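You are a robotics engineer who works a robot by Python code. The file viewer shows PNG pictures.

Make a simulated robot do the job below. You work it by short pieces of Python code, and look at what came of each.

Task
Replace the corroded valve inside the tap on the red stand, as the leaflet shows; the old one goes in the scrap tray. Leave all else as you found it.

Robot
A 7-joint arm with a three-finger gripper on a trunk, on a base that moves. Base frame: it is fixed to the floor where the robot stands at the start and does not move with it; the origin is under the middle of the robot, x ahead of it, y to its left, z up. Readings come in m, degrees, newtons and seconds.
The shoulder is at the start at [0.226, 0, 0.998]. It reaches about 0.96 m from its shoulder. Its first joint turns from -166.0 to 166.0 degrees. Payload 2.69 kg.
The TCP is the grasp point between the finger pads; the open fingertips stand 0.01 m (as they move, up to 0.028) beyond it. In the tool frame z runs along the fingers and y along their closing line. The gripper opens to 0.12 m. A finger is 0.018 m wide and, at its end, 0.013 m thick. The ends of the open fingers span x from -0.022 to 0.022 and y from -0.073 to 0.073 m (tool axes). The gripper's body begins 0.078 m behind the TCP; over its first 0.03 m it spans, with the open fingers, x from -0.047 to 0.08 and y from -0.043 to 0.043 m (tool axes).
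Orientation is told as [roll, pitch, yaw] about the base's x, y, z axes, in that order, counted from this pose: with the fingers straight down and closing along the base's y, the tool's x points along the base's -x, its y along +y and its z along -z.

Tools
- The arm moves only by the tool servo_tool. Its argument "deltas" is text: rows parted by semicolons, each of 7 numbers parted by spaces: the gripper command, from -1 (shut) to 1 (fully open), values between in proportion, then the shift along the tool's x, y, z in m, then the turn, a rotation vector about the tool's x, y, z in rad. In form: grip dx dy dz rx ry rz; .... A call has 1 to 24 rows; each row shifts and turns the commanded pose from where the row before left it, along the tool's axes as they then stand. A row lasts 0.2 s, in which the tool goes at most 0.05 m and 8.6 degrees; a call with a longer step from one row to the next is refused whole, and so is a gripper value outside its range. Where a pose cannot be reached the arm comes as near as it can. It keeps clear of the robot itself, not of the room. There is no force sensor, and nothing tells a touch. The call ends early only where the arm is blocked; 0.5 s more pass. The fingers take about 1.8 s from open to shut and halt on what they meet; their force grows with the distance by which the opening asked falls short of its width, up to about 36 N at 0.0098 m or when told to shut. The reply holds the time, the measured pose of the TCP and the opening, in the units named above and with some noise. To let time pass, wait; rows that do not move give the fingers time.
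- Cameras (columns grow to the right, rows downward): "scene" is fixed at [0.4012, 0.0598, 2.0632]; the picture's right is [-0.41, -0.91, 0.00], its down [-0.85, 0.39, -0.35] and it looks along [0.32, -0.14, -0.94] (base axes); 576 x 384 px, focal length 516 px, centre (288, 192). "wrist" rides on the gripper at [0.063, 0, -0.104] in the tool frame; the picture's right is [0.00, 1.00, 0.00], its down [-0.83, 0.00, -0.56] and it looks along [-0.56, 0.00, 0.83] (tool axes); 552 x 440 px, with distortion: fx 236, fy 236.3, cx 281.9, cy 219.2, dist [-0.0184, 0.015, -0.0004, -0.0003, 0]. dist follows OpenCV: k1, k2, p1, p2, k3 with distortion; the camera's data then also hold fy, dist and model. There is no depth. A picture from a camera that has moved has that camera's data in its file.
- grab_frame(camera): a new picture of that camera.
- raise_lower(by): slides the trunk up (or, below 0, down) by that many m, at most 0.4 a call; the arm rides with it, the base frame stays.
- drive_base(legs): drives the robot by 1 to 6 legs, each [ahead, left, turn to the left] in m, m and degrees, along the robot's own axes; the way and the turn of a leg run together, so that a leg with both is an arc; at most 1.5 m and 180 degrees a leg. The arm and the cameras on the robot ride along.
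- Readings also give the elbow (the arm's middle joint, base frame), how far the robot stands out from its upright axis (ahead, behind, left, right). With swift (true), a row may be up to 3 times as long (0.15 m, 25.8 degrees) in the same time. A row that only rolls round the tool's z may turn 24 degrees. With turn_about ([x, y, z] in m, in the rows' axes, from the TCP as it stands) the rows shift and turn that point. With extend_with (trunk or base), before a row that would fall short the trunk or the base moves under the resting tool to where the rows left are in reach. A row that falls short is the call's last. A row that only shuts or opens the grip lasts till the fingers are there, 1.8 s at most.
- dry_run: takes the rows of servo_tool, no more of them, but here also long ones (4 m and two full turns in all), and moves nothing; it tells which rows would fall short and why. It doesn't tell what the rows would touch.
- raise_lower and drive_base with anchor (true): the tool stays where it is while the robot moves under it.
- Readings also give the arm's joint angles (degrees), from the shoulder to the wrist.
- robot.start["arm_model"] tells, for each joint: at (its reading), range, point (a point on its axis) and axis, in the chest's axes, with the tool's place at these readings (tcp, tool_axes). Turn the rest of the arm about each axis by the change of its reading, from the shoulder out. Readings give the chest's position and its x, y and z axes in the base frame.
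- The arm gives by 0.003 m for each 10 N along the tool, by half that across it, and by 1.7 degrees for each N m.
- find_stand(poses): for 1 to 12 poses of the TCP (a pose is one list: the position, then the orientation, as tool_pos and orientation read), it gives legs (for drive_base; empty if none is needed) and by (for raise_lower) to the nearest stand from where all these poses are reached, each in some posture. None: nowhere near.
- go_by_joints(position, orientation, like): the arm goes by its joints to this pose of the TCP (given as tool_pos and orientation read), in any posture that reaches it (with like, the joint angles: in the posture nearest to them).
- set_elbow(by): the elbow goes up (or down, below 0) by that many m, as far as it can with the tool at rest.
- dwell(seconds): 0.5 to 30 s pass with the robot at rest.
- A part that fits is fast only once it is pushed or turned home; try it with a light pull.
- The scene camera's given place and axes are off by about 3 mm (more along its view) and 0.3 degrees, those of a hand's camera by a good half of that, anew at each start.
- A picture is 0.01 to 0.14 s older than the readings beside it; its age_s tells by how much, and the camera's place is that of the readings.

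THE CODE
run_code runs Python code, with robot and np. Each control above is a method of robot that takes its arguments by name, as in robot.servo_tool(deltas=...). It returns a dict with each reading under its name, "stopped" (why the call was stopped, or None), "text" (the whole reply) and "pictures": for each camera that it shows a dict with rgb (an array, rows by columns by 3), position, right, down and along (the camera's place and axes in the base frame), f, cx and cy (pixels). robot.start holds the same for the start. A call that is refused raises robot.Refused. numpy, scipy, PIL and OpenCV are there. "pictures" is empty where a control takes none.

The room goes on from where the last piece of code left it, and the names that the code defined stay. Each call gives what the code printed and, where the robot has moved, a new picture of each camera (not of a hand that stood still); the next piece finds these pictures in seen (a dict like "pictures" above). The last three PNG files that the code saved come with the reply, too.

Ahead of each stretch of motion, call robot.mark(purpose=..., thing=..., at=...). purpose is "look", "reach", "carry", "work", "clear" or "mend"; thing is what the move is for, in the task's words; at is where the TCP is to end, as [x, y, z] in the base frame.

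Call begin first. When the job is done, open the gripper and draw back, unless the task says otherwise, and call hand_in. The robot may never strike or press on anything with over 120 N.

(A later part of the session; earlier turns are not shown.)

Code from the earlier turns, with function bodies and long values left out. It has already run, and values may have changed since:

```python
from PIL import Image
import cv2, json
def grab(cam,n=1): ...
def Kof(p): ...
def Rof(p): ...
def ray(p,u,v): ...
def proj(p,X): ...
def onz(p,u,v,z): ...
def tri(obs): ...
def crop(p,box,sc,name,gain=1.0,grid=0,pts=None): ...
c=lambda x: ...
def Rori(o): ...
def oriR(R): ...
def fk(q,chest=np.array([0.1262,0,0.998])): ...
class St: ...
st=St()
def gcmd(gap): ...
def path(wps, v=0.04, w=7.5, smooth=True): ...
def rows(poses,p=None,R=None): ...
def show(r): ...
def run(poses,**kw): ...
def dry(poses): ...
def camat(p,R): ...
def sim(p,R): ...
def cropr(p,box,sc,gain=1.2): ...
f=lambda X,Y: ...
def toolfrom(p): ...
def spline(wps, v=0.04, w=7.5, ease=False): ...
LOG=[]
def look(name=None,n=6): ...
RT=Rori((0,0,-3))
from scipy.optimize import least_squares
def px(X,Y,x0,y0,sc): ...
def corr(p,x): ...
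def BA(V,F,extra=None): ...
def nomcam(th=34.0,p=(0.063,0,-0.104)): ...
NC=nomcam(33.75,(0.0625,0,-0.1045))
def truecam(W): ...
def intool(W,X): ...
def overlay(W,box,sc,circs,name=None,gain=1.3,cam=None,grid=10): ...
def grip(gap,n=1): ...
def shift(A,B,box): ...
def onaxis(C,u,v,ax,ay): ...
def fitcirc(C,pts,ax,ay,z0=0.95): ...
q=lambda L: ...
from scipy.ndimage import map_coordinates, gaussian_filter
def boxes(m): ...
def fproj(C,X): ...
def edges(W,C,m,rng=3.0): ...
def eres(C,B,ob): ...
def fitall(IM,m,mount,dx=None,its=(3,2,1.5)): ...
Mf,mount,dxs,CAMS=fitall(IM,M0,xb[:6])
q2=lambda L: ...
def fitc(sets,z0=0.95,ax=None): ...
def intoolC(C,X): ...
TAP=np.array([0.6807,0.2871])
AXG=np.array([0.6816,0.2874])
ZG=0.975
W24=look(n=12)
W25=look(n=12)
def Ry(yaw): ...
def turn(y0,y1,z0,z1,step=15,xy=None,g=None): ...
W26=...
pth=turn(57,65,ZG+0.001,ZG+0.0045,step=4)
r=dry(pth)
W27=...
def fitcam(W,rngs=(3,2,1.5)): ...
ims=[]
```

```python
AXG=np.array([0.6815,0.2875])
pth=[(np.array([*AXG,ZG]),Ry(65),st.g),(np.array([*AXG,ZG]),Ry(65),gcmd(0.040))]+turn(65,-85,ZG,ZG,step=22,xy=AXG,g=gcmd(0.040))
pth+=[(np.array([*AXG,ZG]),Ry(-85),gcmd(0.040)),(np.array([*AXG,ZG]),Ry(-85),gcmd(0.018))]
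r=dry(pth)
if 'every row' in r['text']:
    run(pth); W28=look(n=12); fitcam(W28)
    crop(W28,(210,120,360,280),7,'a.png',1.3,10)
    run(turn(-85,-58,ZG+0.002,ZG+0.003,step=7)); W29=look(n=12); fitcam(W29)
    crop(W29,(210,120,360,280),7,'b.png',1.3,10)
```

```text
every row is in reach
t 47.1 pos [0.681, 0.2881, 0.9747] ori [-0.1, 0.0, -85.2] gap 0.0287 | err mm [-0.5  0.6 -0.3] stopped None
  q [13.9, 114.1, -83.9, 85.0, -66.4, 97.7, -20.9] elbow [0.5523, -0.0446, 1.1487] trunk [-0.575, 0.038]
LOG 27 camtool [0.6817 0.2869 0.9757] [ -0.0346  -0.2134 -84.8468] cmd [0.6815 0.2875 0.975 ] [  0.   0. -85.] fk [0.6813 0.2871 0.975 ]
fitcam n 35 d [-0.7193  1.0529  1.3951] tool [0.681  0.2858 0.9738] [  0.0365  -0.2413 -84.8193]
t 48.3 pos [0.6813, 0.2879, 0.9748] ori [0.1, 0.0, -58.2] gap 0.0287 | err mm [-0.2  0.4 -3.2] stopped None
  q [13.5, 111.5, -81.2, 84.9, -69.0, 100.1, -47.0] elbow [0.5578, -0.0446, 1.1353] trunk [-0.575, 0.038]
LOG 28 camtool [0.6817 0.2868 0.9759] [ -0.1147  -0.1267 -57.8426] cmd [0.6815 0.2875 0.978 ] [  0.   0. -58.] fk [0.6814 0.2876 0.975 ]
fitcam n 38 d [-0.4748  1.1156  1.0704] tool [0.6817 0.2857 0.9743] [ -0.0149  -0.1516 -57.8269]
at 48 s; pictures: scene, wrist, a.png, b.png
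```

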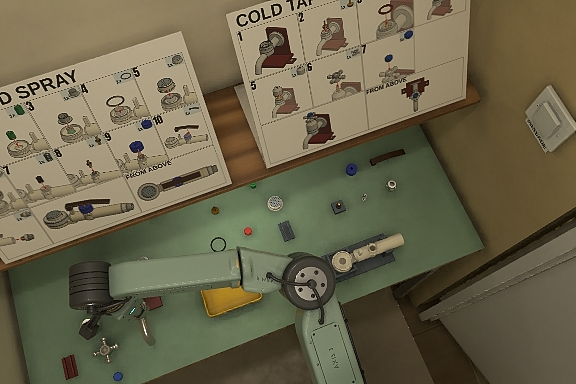

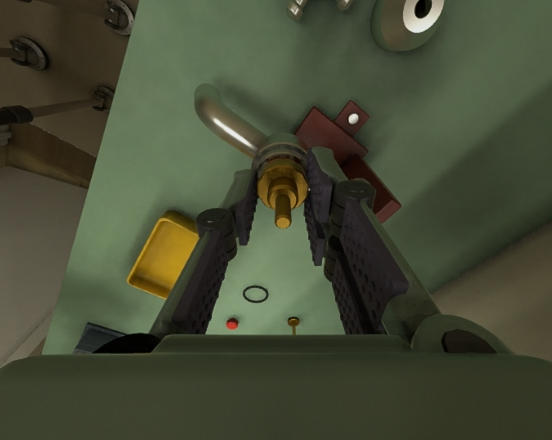

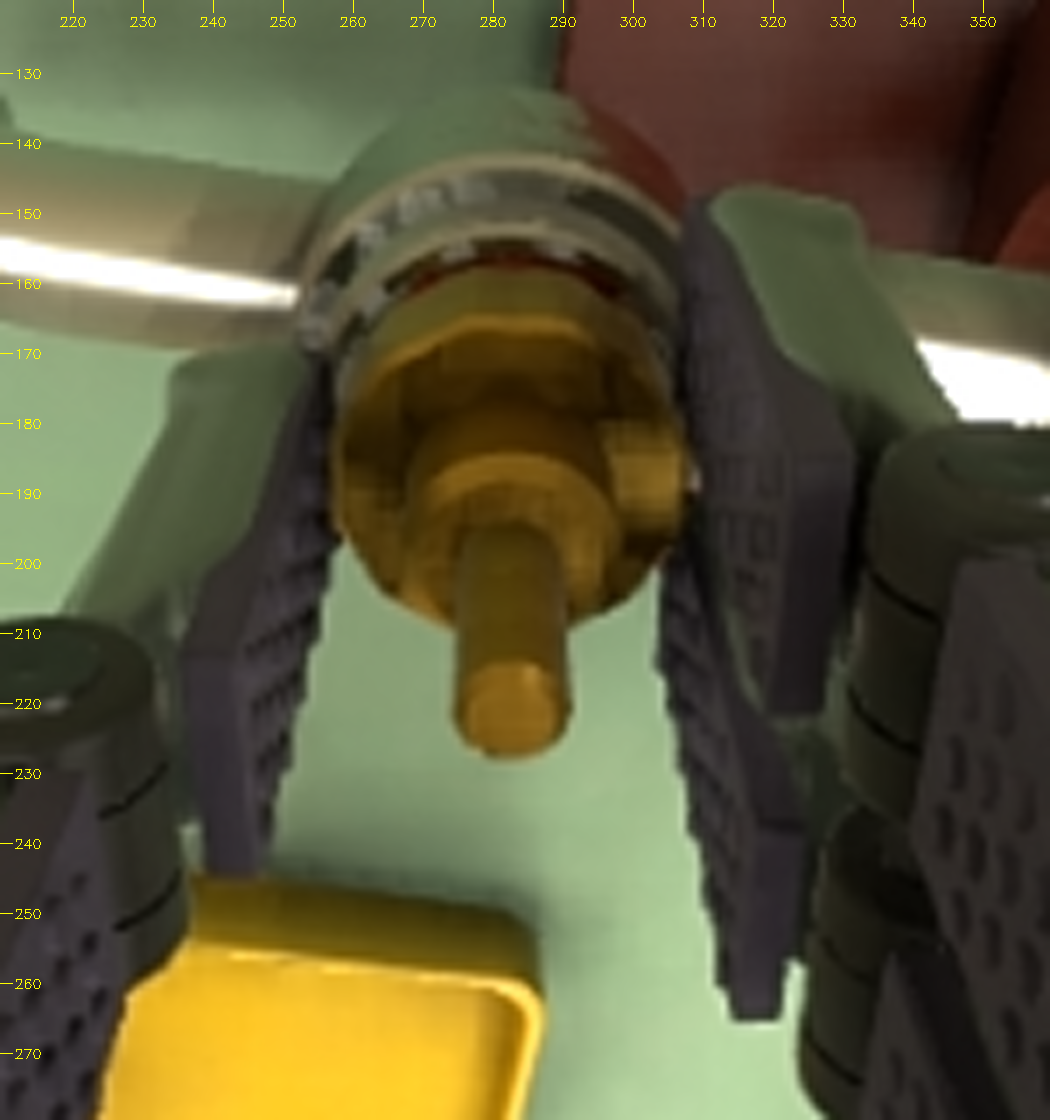

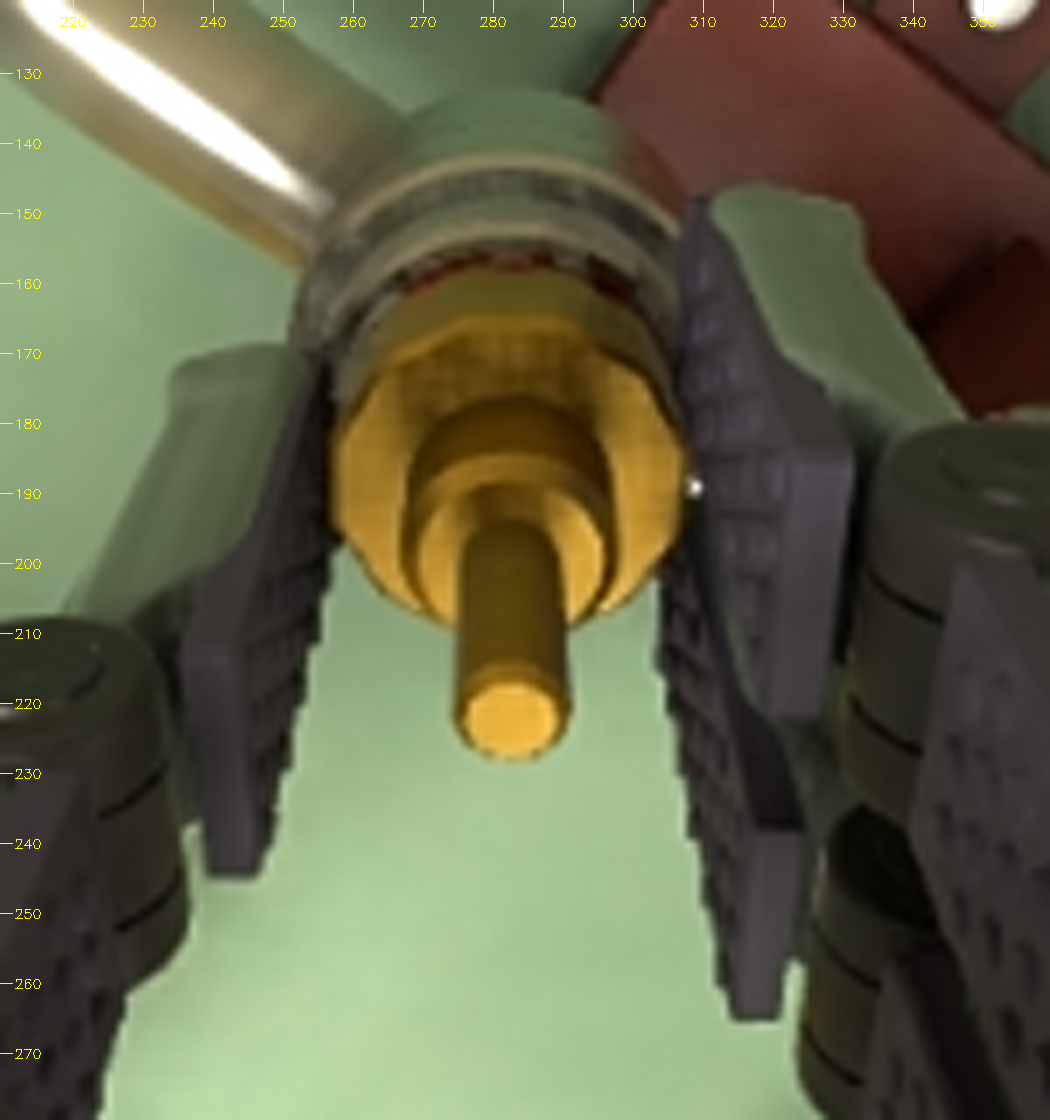

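```python
run(turn(-58,62,ZG+0.004,ZG+0.005,step=12)); W30=look(n=12); fitcam(W30)
crop(W30,(210,120,360,280),7,'b.png',1.3,10)
print(shift(W29,W30,(270,210,295,232)))
```

```text
t 50.7 pos [0.6827, 0.2893, 0.9755] ori [-0.1, -0.1, 62.2] gap 0.0287 | err mm [ 1.2  1.8 -4.5] stopped None
  q [12.1, 105.3, -74.3, 84.9, -75.7, 106.3, -165.3] elbow [0.5687, -0.0411, 1.1002] trunk [-0.575, 0.038]
LOG 29 camtool [0.6836 0.287  0.9778] [-0.0963 -0.2261 62.328 ] cmd [0.6815 0.2875 0.98  ] [ 0.  0. 62.] fk [0.6815 0.288  0.9764]
fitcam n 45 d [ 2.3514 -0.0491  1.4761] tool [0.6816 0.2882 0.9752] [ 0.0069 -0.2585 62.3749]
(array([-0.5913, -2.7542], dtype=float32), 0.755)
at 51 s; pictures: scene, wrist, b.png
```

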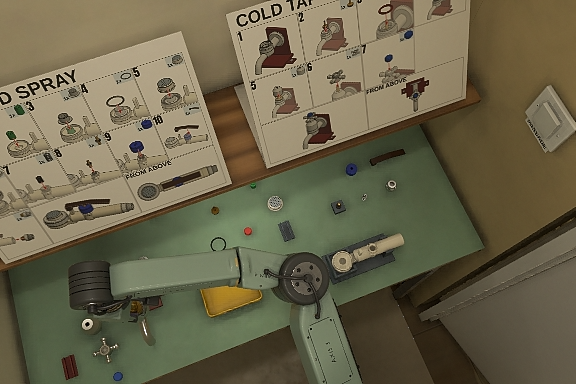

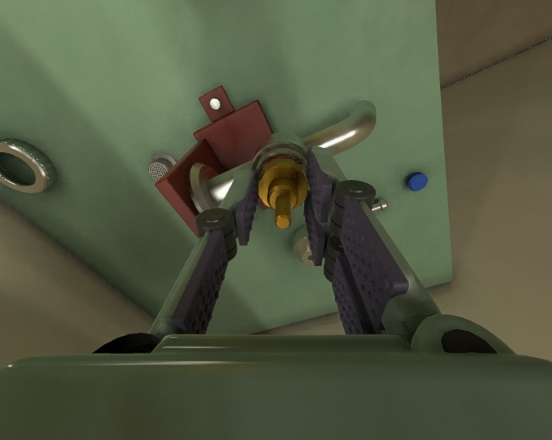

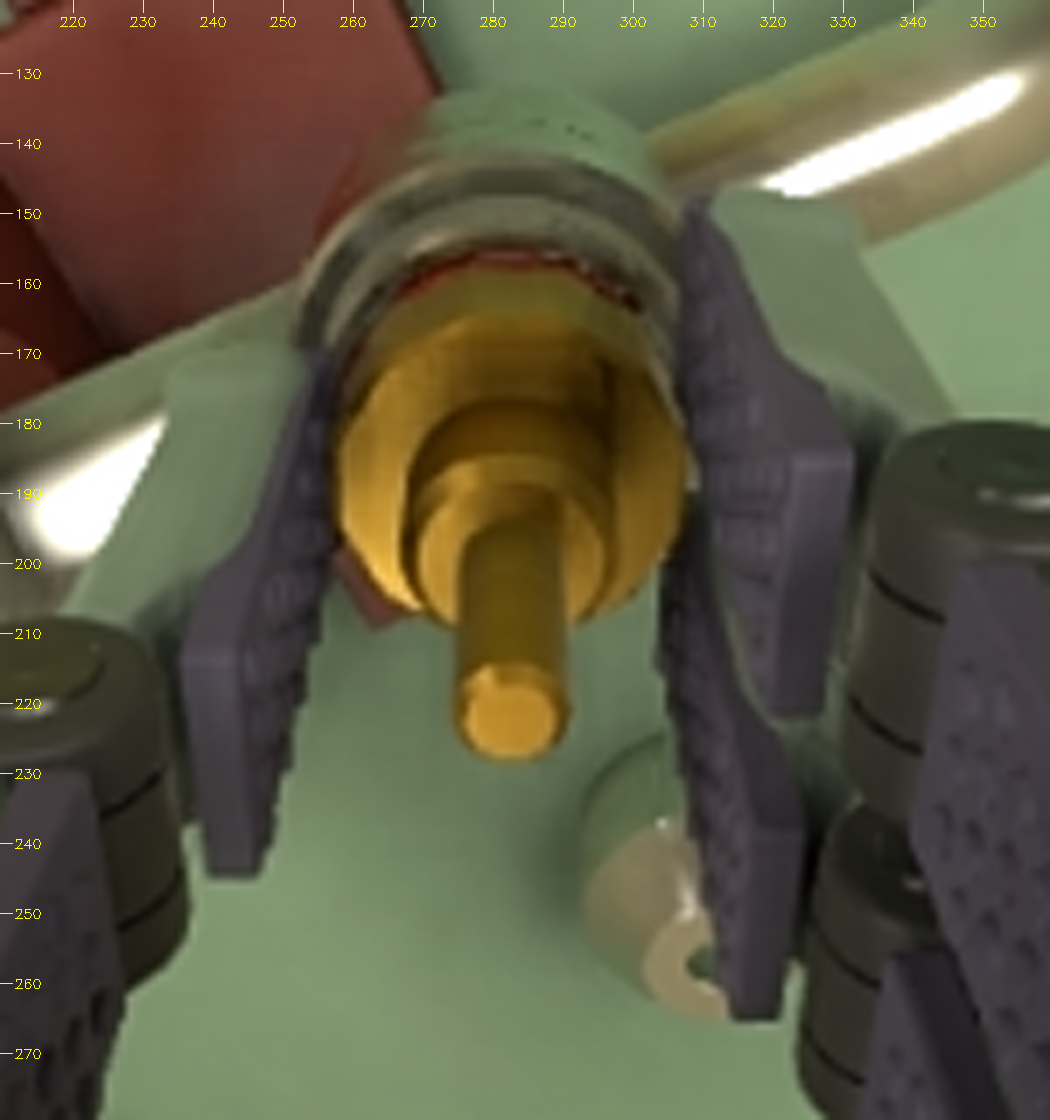

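```python
def gray(W): return cv2.cvtColor(W['rgb'].astype(np.float32),cv2.COLOR_RGB2GRAY)
def track(A,B,uv,guess,h=12,mode=cv2.MOTION_EUCLIDEAN):
    a=gray(A); b=gray(B); x0,y0=int(uv[0])-h,int(uv[1])-h
    w=np.array([[1,0,x0+guess[0]-uv[0]],[0,1,y0+guess[1]-uv[1]]],np.float32)
    cc,w=cv2.findTransformECC(a[y0:y0+2*h,x0:x0+2*h],b,w,mode,(3,200,1e-6),None,1)
    return w@np.array([uv[0]-x0,uv[1]-y0,1]),cc
pts=[((216,101),0.856),((414,188),0.862),((160,162),0.864),((25,155),0.862),((256,101),0.855),((200,97),0.853),((365,115),0.895),((155,178),0.949),((194,133),0.857),((440,288),0.852)]
X3=[];U2=[]
for uv,z in pts:
    X=onz(W27['C'],*uv,z); g=proj(W30['C'],X)
    try:
        u2,cc=track(W27,W30,uv,g); print(uv,g,u2,round(cc,3))
        if cc>0.95: X3.append(X);U2.append(u2)
    except Exception as ex: print(uv,'fail')
sol=least_squares(lambda x:(proj(corr(W30['C'],x),np.array(X3))-np.array(U2)).ravel(),np.zeros(6),x_scale=1e-3,loss='soft_l1',f_scale=0.2); print(sol.x,sol.fun)
C30=corr(W30['C'],sol.x); print(C30['position']-W27['C']['position'])
tip27=px(583,833,210,120,8); tip30,cc=track(W27,W30,tip27,(tip27[0],tip27[1]-2),h=10,mode=cv2.MOTION_TRANSLATION); print(tip27,tip30,cc)
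print(onaxis(W27['C'],*tip27,*TAP),onaxis(C30,*tip30,*TAP))
Image.fromarray(np.hstack([crop(W,(262,136,304,236),12,'tmp.jpg',1.6,10) for W in (W25,W27,W29,W30)])).save('a.png')
```

```text
(216, 101) [214.5863 104.0073] [214.6112 103.9011] 0.996
(414, 188) [416.9086 180.9102] [417.0835 181.1132] 0.99
(160, 162) [162.9423 166.8296] [162.4441 166.7277] 0.91
(25, 155) [ 34.5624 166.3707] [ 33.3196 166.3822] 0.963
(256, 101) [253.8961 101.8463] [253.9405 101.8469] 0.992
(200, 97) [198.8159 100.931 ] [198.3847 100.8194] 0.988
(365, 115) [362.5567 109.8648] [363.2135 109.6511] 0.996
(155, 178) [157.2895 182.3918] [157.6833 182.7512] 0.884
(194, 133) [194.638  136.6858] [194.5163 136.6047] 0.996
(440, 288) [448.9832 281.1763] [448.4681 281.4796] 0.972
[-0.0008  0.0001  0.0006  0.0015  0.0031  0.0002] [-0.0449 -0.0182 -0.0554 -0.0109 -0.0846 -0.0377  0.0704 -0.0756  0.3418
 -0.0389 -0.1514  0.2054 -0.0403  0.0461  0.3441 -0.0748]
[-0.0019  0.0013  0.0012]
(282.375, 223.625) [282.6846 222.5727] 0.9576137419330811
[0.681  0.2869 0.9899] [0.6811 0.2869 0.9908]
at 51 s; pictures: none, as the robot has not moved
```

```python
Image.fromarray(np.hstack([crop(W,(264,136,302,236),11,'tmp.jpg',1.6,10) for W in (W25,W27,W29,W30)])).save('a.png')
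for W in (W25,W26,W27,W28,W29,W30):
    a=W['rgb'][138:172,280:286].mean(1)
    print(np.round(a.sum(1)/3).astype(int))
```

```text
[65 70 64 68 71 83 94 78 54 50 50 52 62 67 68 77 89 59 35 34 30 38 50 49
 50 52 54 55 57 69 67 44 47 45]
[73 81 82 83 77 65 63 55 50 49 50 65 71 73 78 74 61 44 42 35 40 51 52 52
 54 56 58 59 58 56 48 42 47 44]
[72 82 82 83 77 66 64 56 51 49 51 66 71 74 76 70 56 37 35 23 34 47 52 52
 54 56 58 59 62 61 47 39 44 41]
[68 67 66 71 85 88 62 51 51 53 56 58 59 63 85 72 30 23 22 22 35 43 42 44
 46 46 46 59 61 47 36 36 35 33]
[73 73 72 77 86 87 58 58 58 57 64 66 67 73 86 76 47 43 44 38 35 48 47 48
 50 51 52 60 61 58 53 56 53 51]
[79 80 80 75 70 66 52 47 45 45 69 70 73 71 68 52 37 30 49 37 42 51 51 53
 55 57 58 56 54 51 46 43 45 42]
at 51 s; pictures: a.png
```

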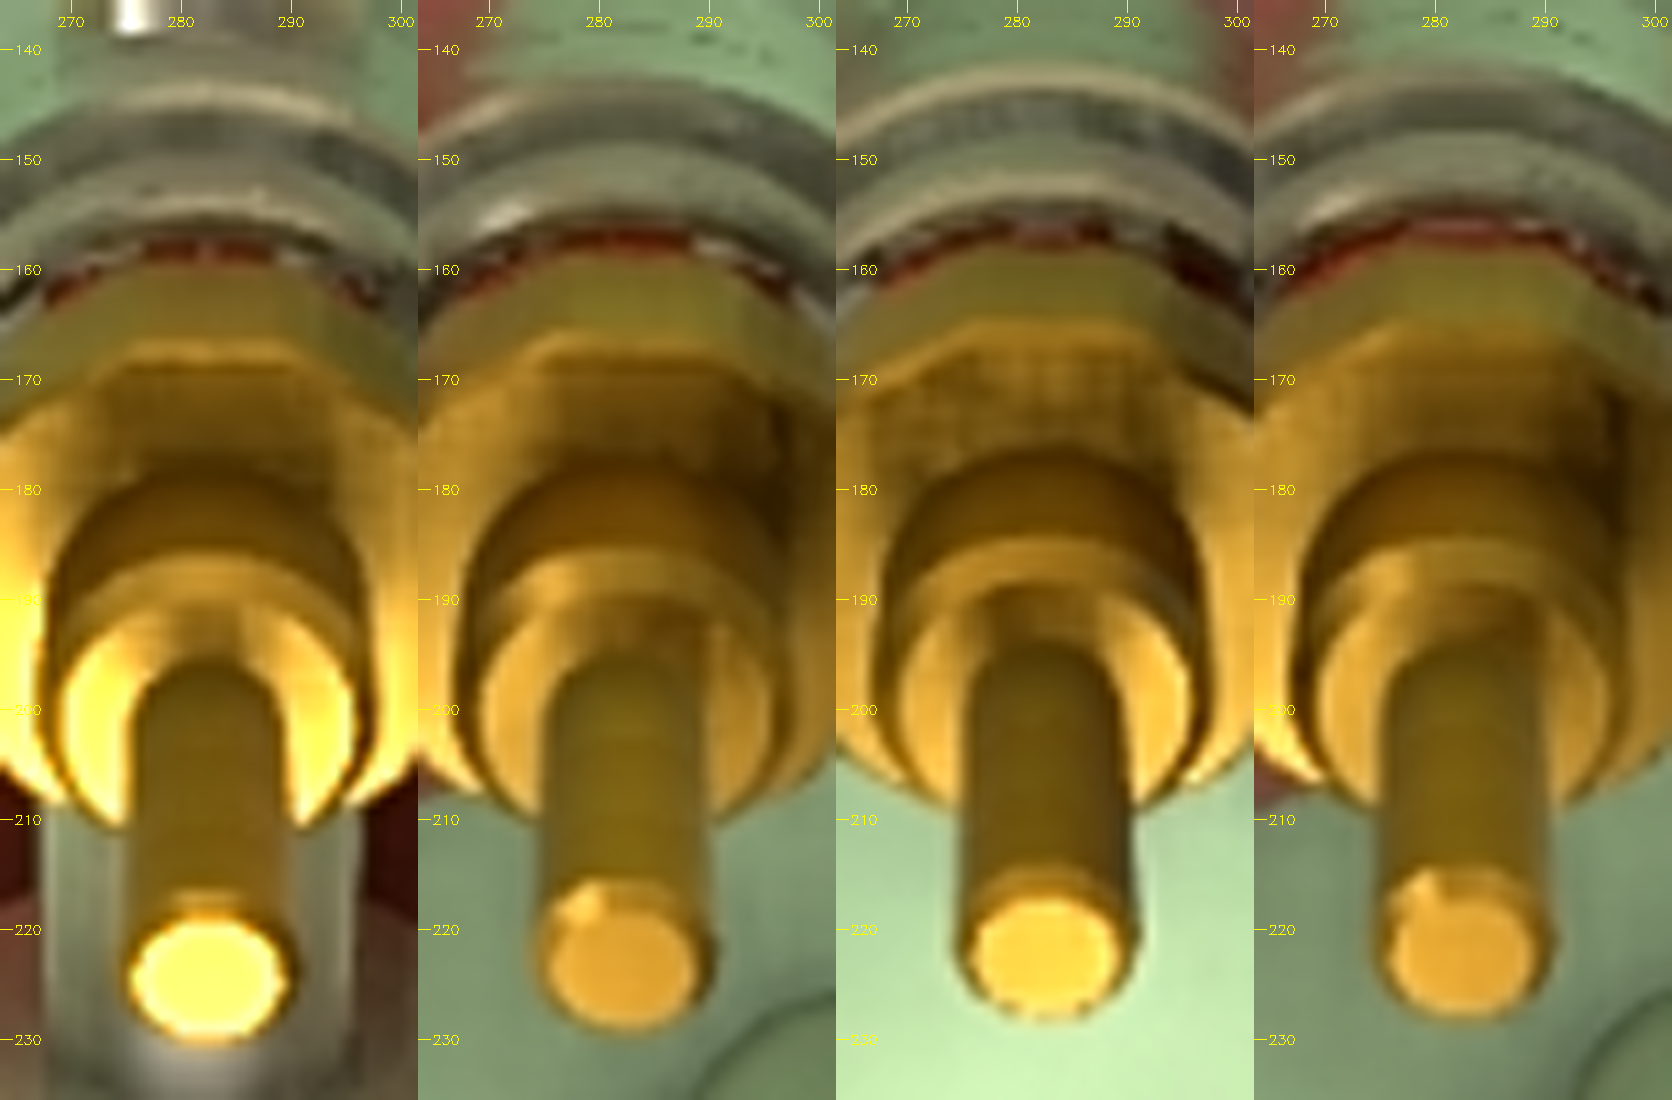

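```python
for W in (W28,W29,W30,W24): print(W['r']['stands out'],W['r']['tool_pos'],W['r']['orientation'])
zz=0.9765
pth=[(np.array([*AXG,zz]),Ry(62),st.g),(np.array([*AXG,zz]),Ry(62),gcmd(0.040))]+turn(62,-268,zz,zz,step=23,xy=AXG,g=gcmd(0.040))
r=dry(pth)
S2=grab('scene',10)
crop(S2,(50,240,190,370),10,'a.png',1.6,10)
```

```text
[0.726, 0.306, 0.375, 0.306] [0.681, 0.2881, 0.9747] [-0.1, 0.0, -85.2]
[0.731, 0.306, 0.368, 0.306] [0.6813, 0.2879, 0.9748] [0.1, 0.0, -58.2]
[0.731, 0.306, 0.337, 0.306] [0.6827, 0.2893, 0.9755] [-0.1, -0.1, 62.2]
[0.729, 0.306, 0.332, 0.306] [0.682, 0.2877, 0.974] [-0.1, -0.3, -2.9]
every row is in reach
at 51 s; pictures: scene, wrist, a.png
```

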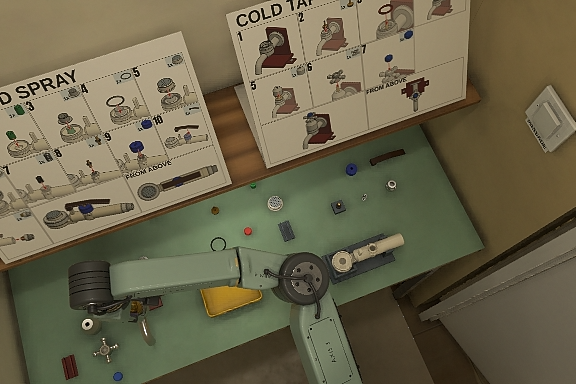

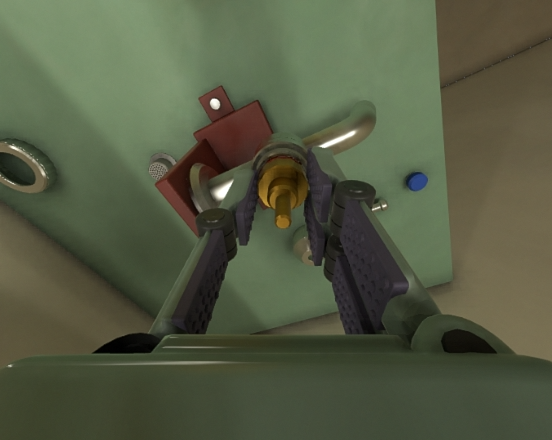

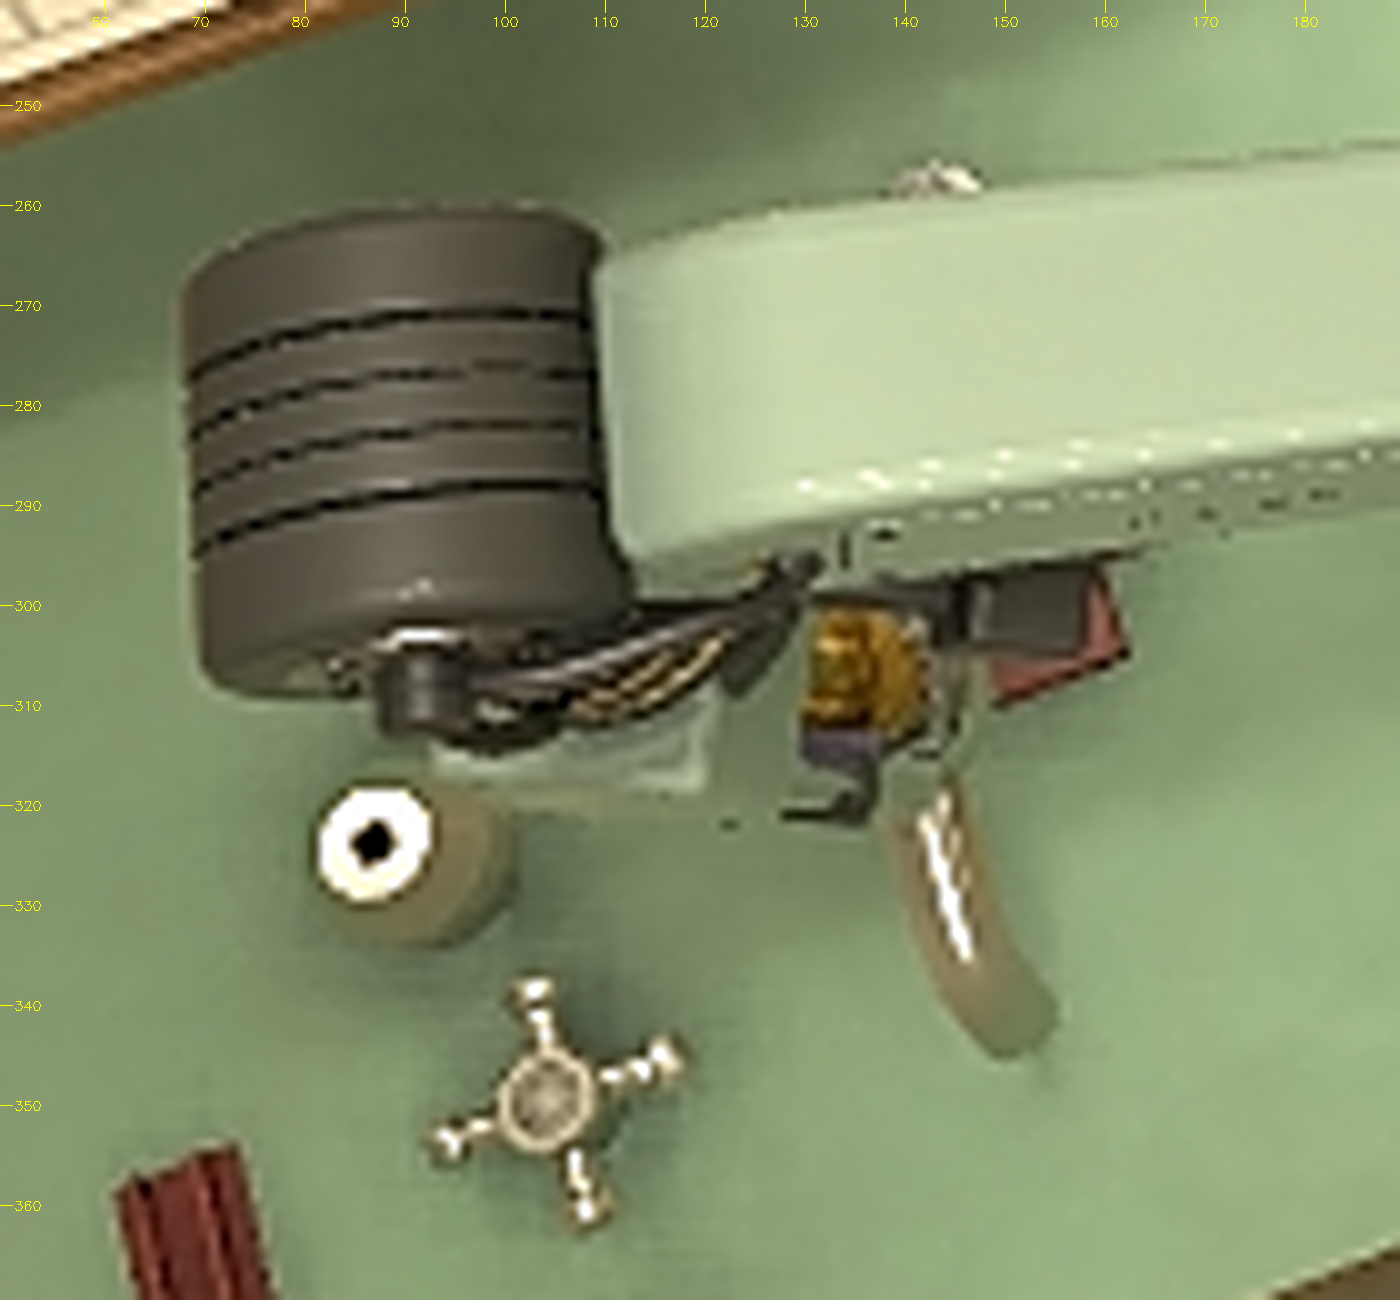

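```python
zz=0.976
pth=[(np.array([*AXG,zz]),Ry(62),st.g),(np.array([*AXG,zz]),Ry(62),gcmd(0.040))]+turn(62,-268,zz,zz,step=23,xy=AXG,g=gcmd(0.040))
pth+=[(np.array([*AXG,zz]),Ry(-268),gcmd(0.040)),(np.array([*AXG,zz]),Ry(-268),gcmd(0.018))]
run(pth); W31=look(n=10); fitcam(W31)
run(turn(-268,-108,zz+0.003,zz+0.0045,step=18)); W32=look(n=10); fitcam(W32)
Image.fromarray(np.hstack([crop(W,(240,130,325,240),9,'tmp.jpg',1.5,10) for W in (W31,W32)])).save('a.png')
```

```text
t 55.7 pos [0.6825, 0.2868, 0.9747] ori [-0.3, -0.1, 91.9] gap 0.0291 | err mm [ 1.  -0.7 -1.3] stopped None
  q [14.2, 115.5, -85.4, 85.1, -65.0, 96.1, 161.4] elbow [0.5479, -0.0441, 1.1571] trunk [-0.575, 0.038]
LOG 30 camtool [0.6832 0.2859 0.9754] [-0.2125 -0.1764 92.1682] cmd [0.6815 0.2875 0.976 ] [ 0.  0. 92.] fk [0.6819 0.2869 0.9744]
fitcam n 92 d [2.4482 2.1287 0.9923] tool [0.6809 0.2875 0.9744] [-0.1529 -0.2332 92.1552]
Traceback (most recent call last):
  File "code45", line 6, in <module>
    run(turn(-268,-108,zz+0.003,zz+0.0045,step=18)); W32=look(n=10); fitcam(W32)
    ~~~^^^^^^^^^^^^^^^^^^^^^^^^^^^^^^^^^^^^^^^^^^^^
  File "code4", line 42, in run
    r=robot.servo_tool(deltas='; '.join(rows(ch)),**kw)
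Refused: row 1 steps farther than a row can; nothing moved
at 56 s; pictures: scene, wrist
```

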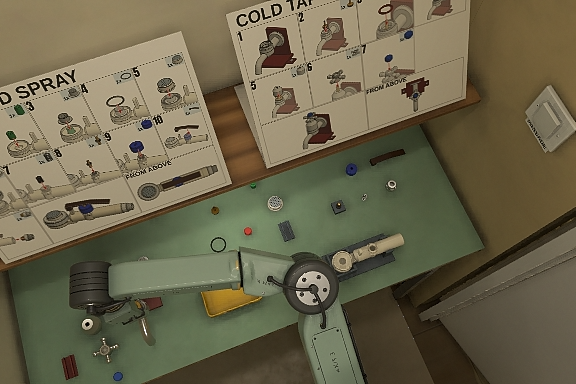

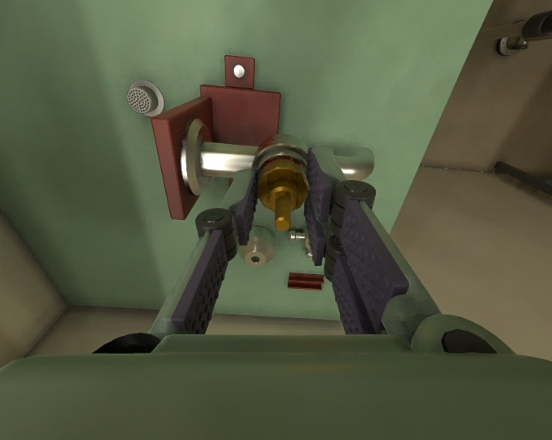

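```python
run([(np.array([*AXG,zz+0.003]),Ry(-268),st.g)]+turn(-268,-108,zz+0.003,zz+0.0045,step=18)); W32=look(n=10); fitcam(W32)
Image.fromarray(np.hstack([crop(W,(240,130,325,240),9,'tmp.jpg',1.5,10) for W in (W31,W32)])).save('a.png')
```

```text
t 58.2 pos [0.6814, 0.2889, 0.9755] ori [0.0, 0.1, -108.3] gap 0.0291 | err mm [-0.1  1.4 -5. ] stopped None
  q [12.5, 106.2, -75.7, 85.2, -74.5, 104.9, 5.1] elbow [0.5676, -0.0399, 1.1091] trunk [-0.575, 0.038]
LOG 31 camtool [0.6819 0.2887 0.9766] [  -0.1223   -0.0178 -108.0046] cmd [0.6815 0.2875 0.9805] [   0.    0. -108.] fk [0.6819 0.2878 0.9762]
fitcam n 12 d [-1.0845 -0.1966  0.8829] tool [0.6809 0.2894 0.9744] [  -0.0417   -0.0487 -107.9659]
at 58 s; pictures: scene, wrist, a.png
```

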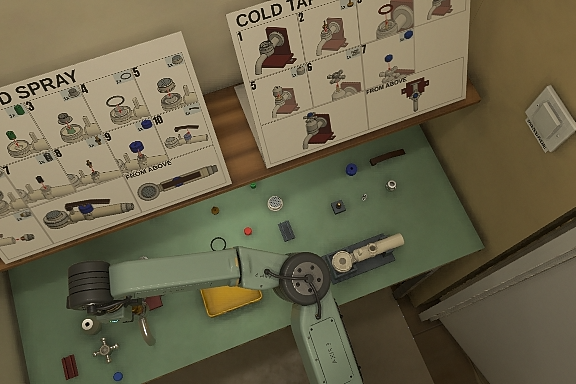

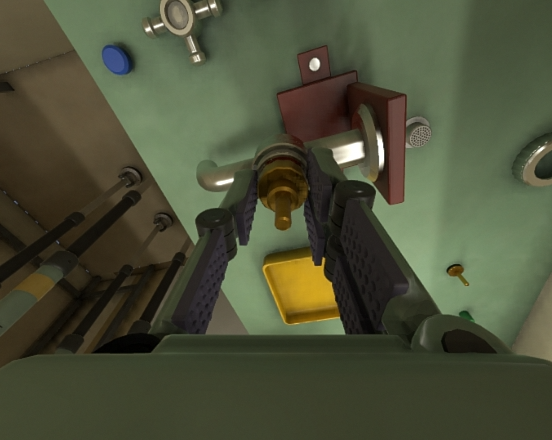

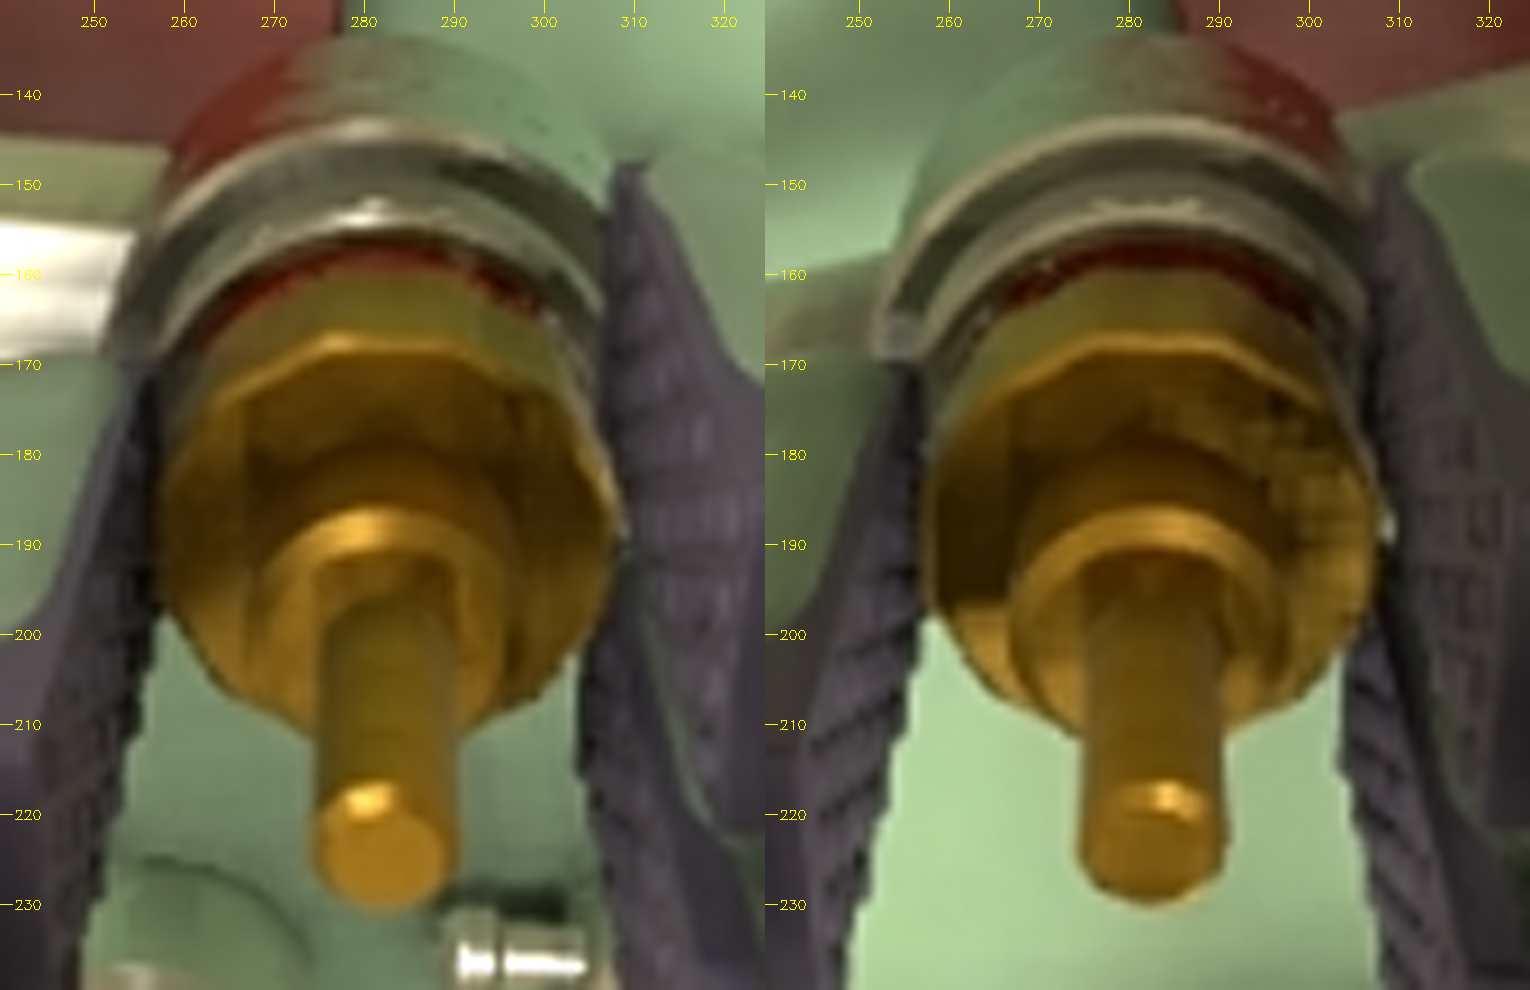

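```python
run(turn(-108,-3,zz+0.0045,zz+0.0055,step=18)); W33=look(n=10); fitcam(W33)
Image.fromarray(np.hstack([crop(W,(240,130,325,240),9,'tmp.jpg',1.5,10) for W in (W25,W33)])).save('a.png')
```

```text
t 59.9 pos [0.6812, 0.2876, 0.9763] ori [-0.1, 0.2, -3.0] gap 0.0291 | err mm [-0.3  0.1 -5.2] stopped None
  q [12.6, 107.6, -76.8, 84.7, -73.1, 104.2, -100.8] elbow [0.5633, -0.039, 1.1131] trunk [-0.575, 0.038]
LOG 32 camtool [0.6828 0.2871 0.9768] [-0.1057  0.0953 -2.6847] cmd [0.6815 0.2875 0.9815] [ 0.  0. -3.] fk [0.6811 0.2878 0.9768]
fitcam n 76 d [-0.0221 -0.3166 -0.5791] tool [0.6816 0.2869 0.9757] [-0.0487  0.0735 -2.6584]
at 60 s; pictures: scene, wrist, a.png
```

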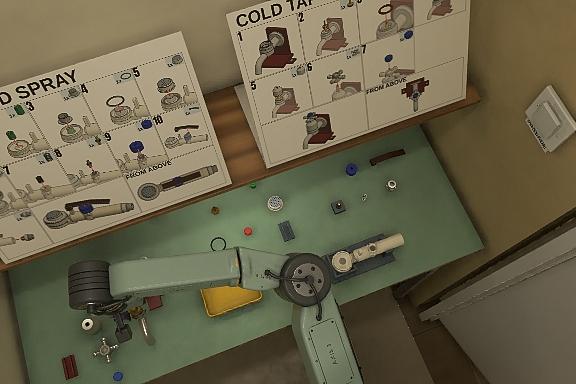

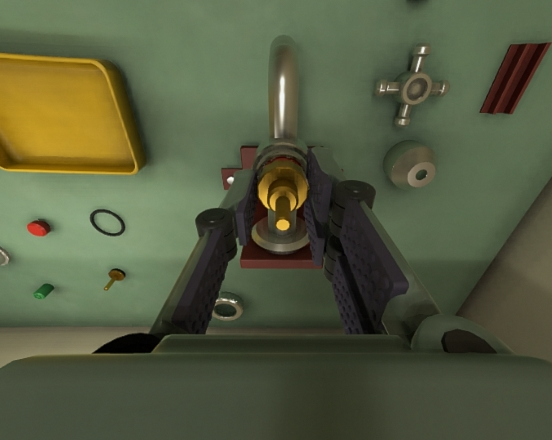

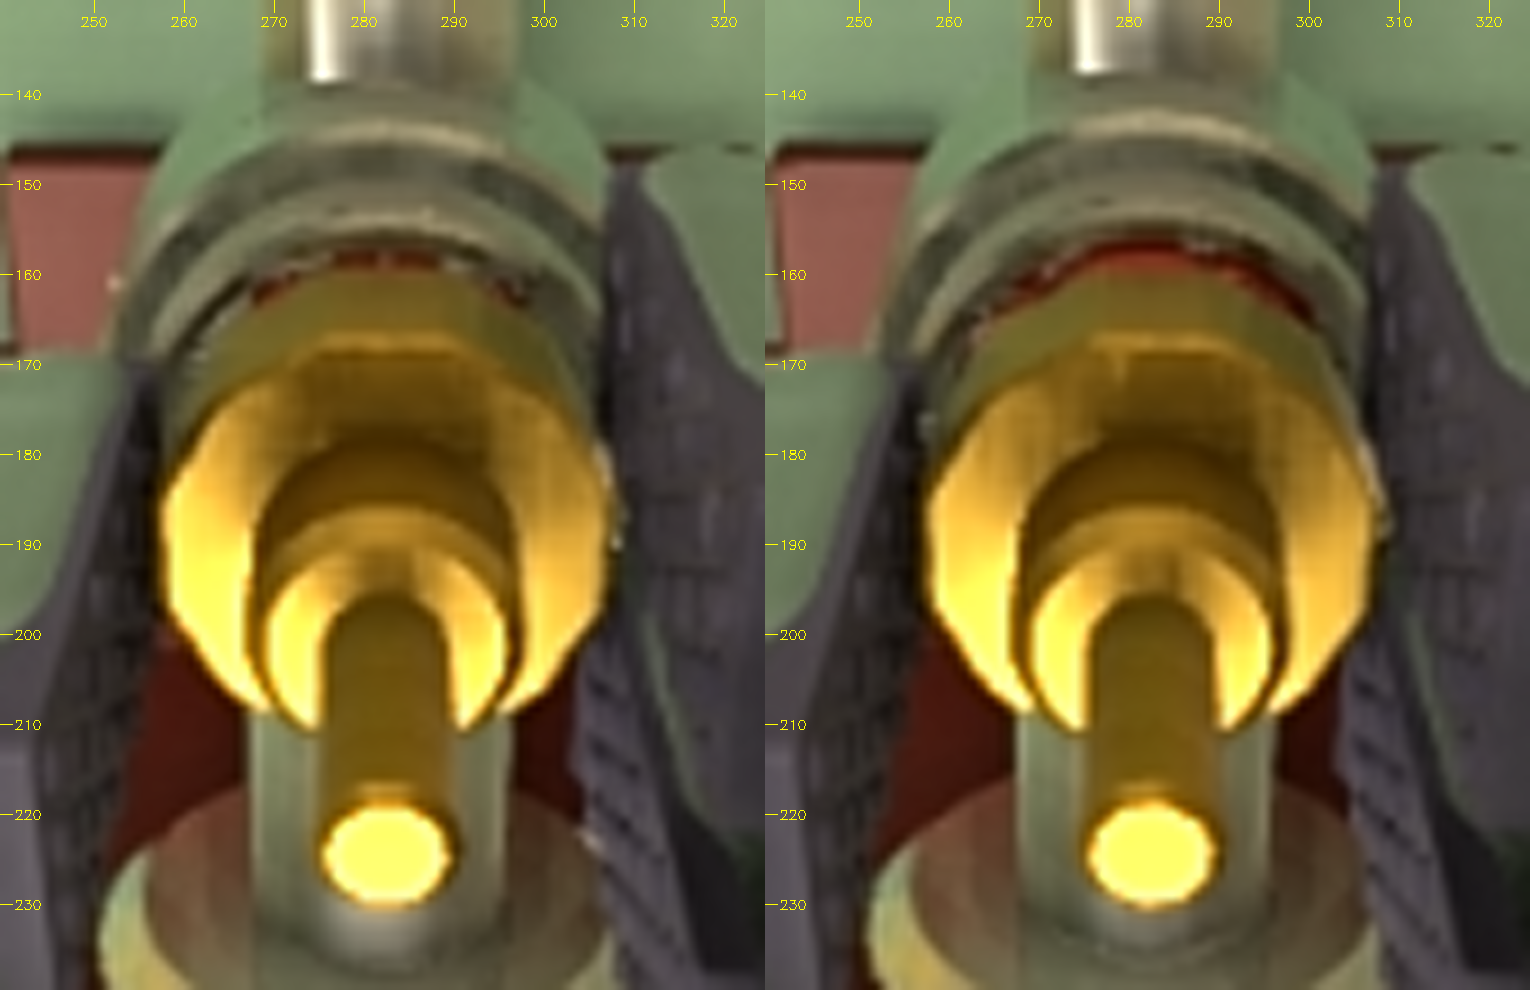

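```python
run(turn(-3,65,zz+0.0055,zz+0.006,step=17)); W34=look(n=10); fitcam(W34)
Image.fromarray(np.hstack([crop(W,(240,130,325,240),9,'tmp.jpg',1.5,10) for W in (W27,W34)])).save('a.png')
```

```text
t 61.3 pos [0.6816, 0.289, 0.9763] ori [0.0, 0.3, 65.2] gap 0.0291 | err mm [ 0.1  1.5 -5.7] stopped None
  q [12.1, 105.8, -74.9, 84.7, -75.2, 106.1, -168.5] elbow [0.5706, -0.0431, 1.1086] trunk [-0.575, 0.038]
LOG 33 camtool [0.6828 0.2857 0.9787] [-0.068   0.1188 65.562 ] cmd [0.6815 0.2875 0.982 ] [ 0.  0. 65.] fk [0.6817 0.2874 0.9767]
fitcam n 46 d [2.043  0.6906 2.1287] tool [0.6815 0.2876 0.9759] [ 0.0332  0.0744 65.6054]
at 61 s; pictures: scene, wrist, a.png
```

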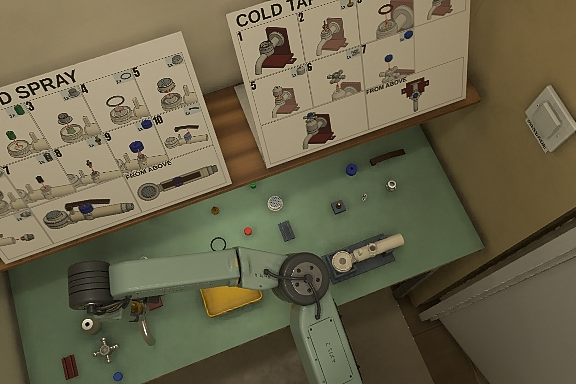

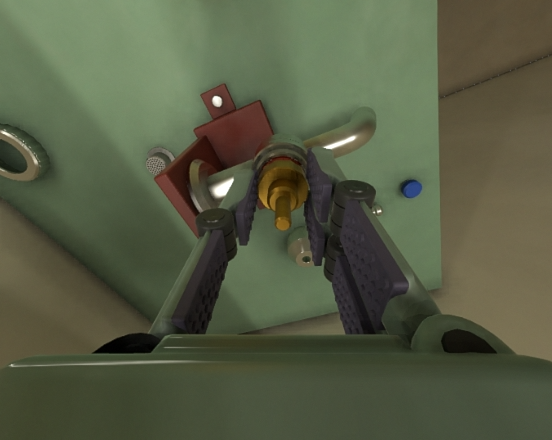

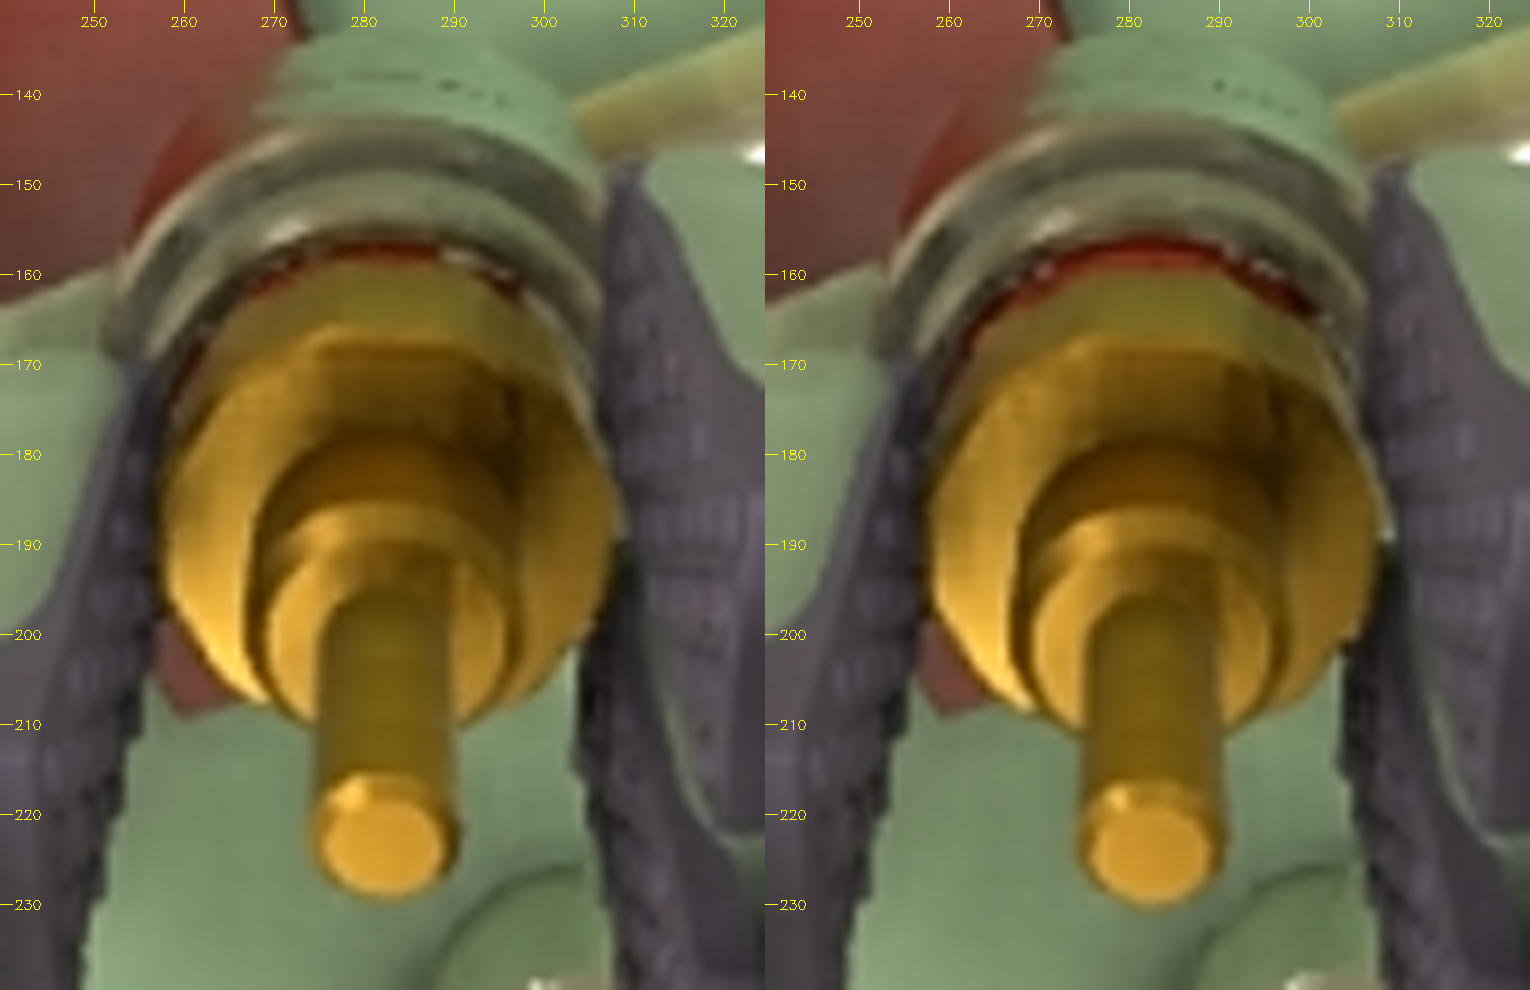

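```python
def regrip(y0,y1,zz,gap=0.040):
    pth=[(np.array([*AXG,zz]),Ry(y0),st.g),(np.array([*AXG,zz]),Ry(y0),gcmd(gap))]+turn(y0,y1,zz,zz,step=23,xy=AXG,g=gcmd(gap))
    return pth+[(np.array([*AXG,zz]),Ry(y1),gcmd(gap)),(np.array([*AXG,zz]),Ry(y1),gcmd(0.018))]
zz=0.9772
run(regrip(65,-265,zz)+[(np.array([*AXG,zz+0.003]),Ry(-265),gcmd(0.018))]); W35=look(n=8); fitcam(W35)
run(turn(-265,-165,zz+0.003,zz+0.004,step=20)); W36=look(n=8); fitcam(W36)
yw=-165
if st.p[2]-W36['tp'][2]>0.0025:
    run(turn(-165,-83,zz+0.004,zz+0.0045,step=21)); W37=look(n=8); fitcam(W37); yw=-83
Image.fromarray(np.hstack([crop(W,(240,130,325,240),9,'tmp.jpg',1.5,10) for W in (W35,LOG[-1])])).save('a.png')
```

```text
t 66.5 pos [0.6818, 0.289, 0.9758] ori [-0.2, 0.0, 95.0] gap 0.0291 | err mm [ 0.3  1.5 -4.4] stopped None
  q [14.2, 116.6, -86.1, 85.0, -64.0, 95.5, 158.0] elbow [0.5443, -0.0446, 1.1618] trunk [-0.575, 0.038]
LOG 34 camtool [0.6829 0.2872 0.9776] [-0.1238 -0.1346 95.1813] cmd [0.6815 0.2875 0.9802] [ 0.  0. 95.] fk [0.6828 0.2877 0.9766]
fitcam n 94 d [1.9805 0.6131 1.3194] tool [0.681  0.2876 0.9755] [-0.0972 -0.1593 95.2723]
t 67.9 pos [0.683, 0.2881, 0.978] ori [-0.1, 0.1, -165.2] gap 0.0291 | err mm [ 1.5  0.6 -3.2] stopped None
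  q [12.7, 107.9, -76.8, 84.7, -73.0, 103.9, 61.4] elbow [0.5618, -0.0381, 1.1159] trunk [-0.575, 0.038]
LOG 35 camtool [0.6828 0.2867 0.978 ] [  -0.1257   -0.0553 -164.9746] cmd [0.6815 0.2875 0.9812] [   0.    0. -165.] fk [0.6828 0.2892 0.9773]
fitcam n 103 d [-0.519   1.7146  1.3981] tool [0.6809 0.2869 0.9765] [  -0.1282   -0.2211 -164.9201]
t 69.4 pos [0.6812, 0.289, 0.9761] ori [-0.1, 0.1, -83.0] gap 0.0291 | err mm [-0.3  1.5 -5.6] stopped None
  q [12.5, 106.9, -76.1, 84.8, -73.8, 104.7, -20.6] elbow [0.5649, -0.042, 1.1106] trunk [-0.575, 0.038]
LOG 36 camtool [0.6825 0.2876 0.9782] [ -0.0679   0.0179 -82.6671] cmd [0.6815 0.2875 0.9817] [  0.   0. -83.] fk [0.6806 0.2881 0.9774]
fitcam n 34 d [-1.4085  0.8737  1.8997] tool [0.6811 0.2863 0.9757] [ -0.0024  -0.0207 -82.636 ]
at 69 s; pictures: scene, wrist, a.png
```

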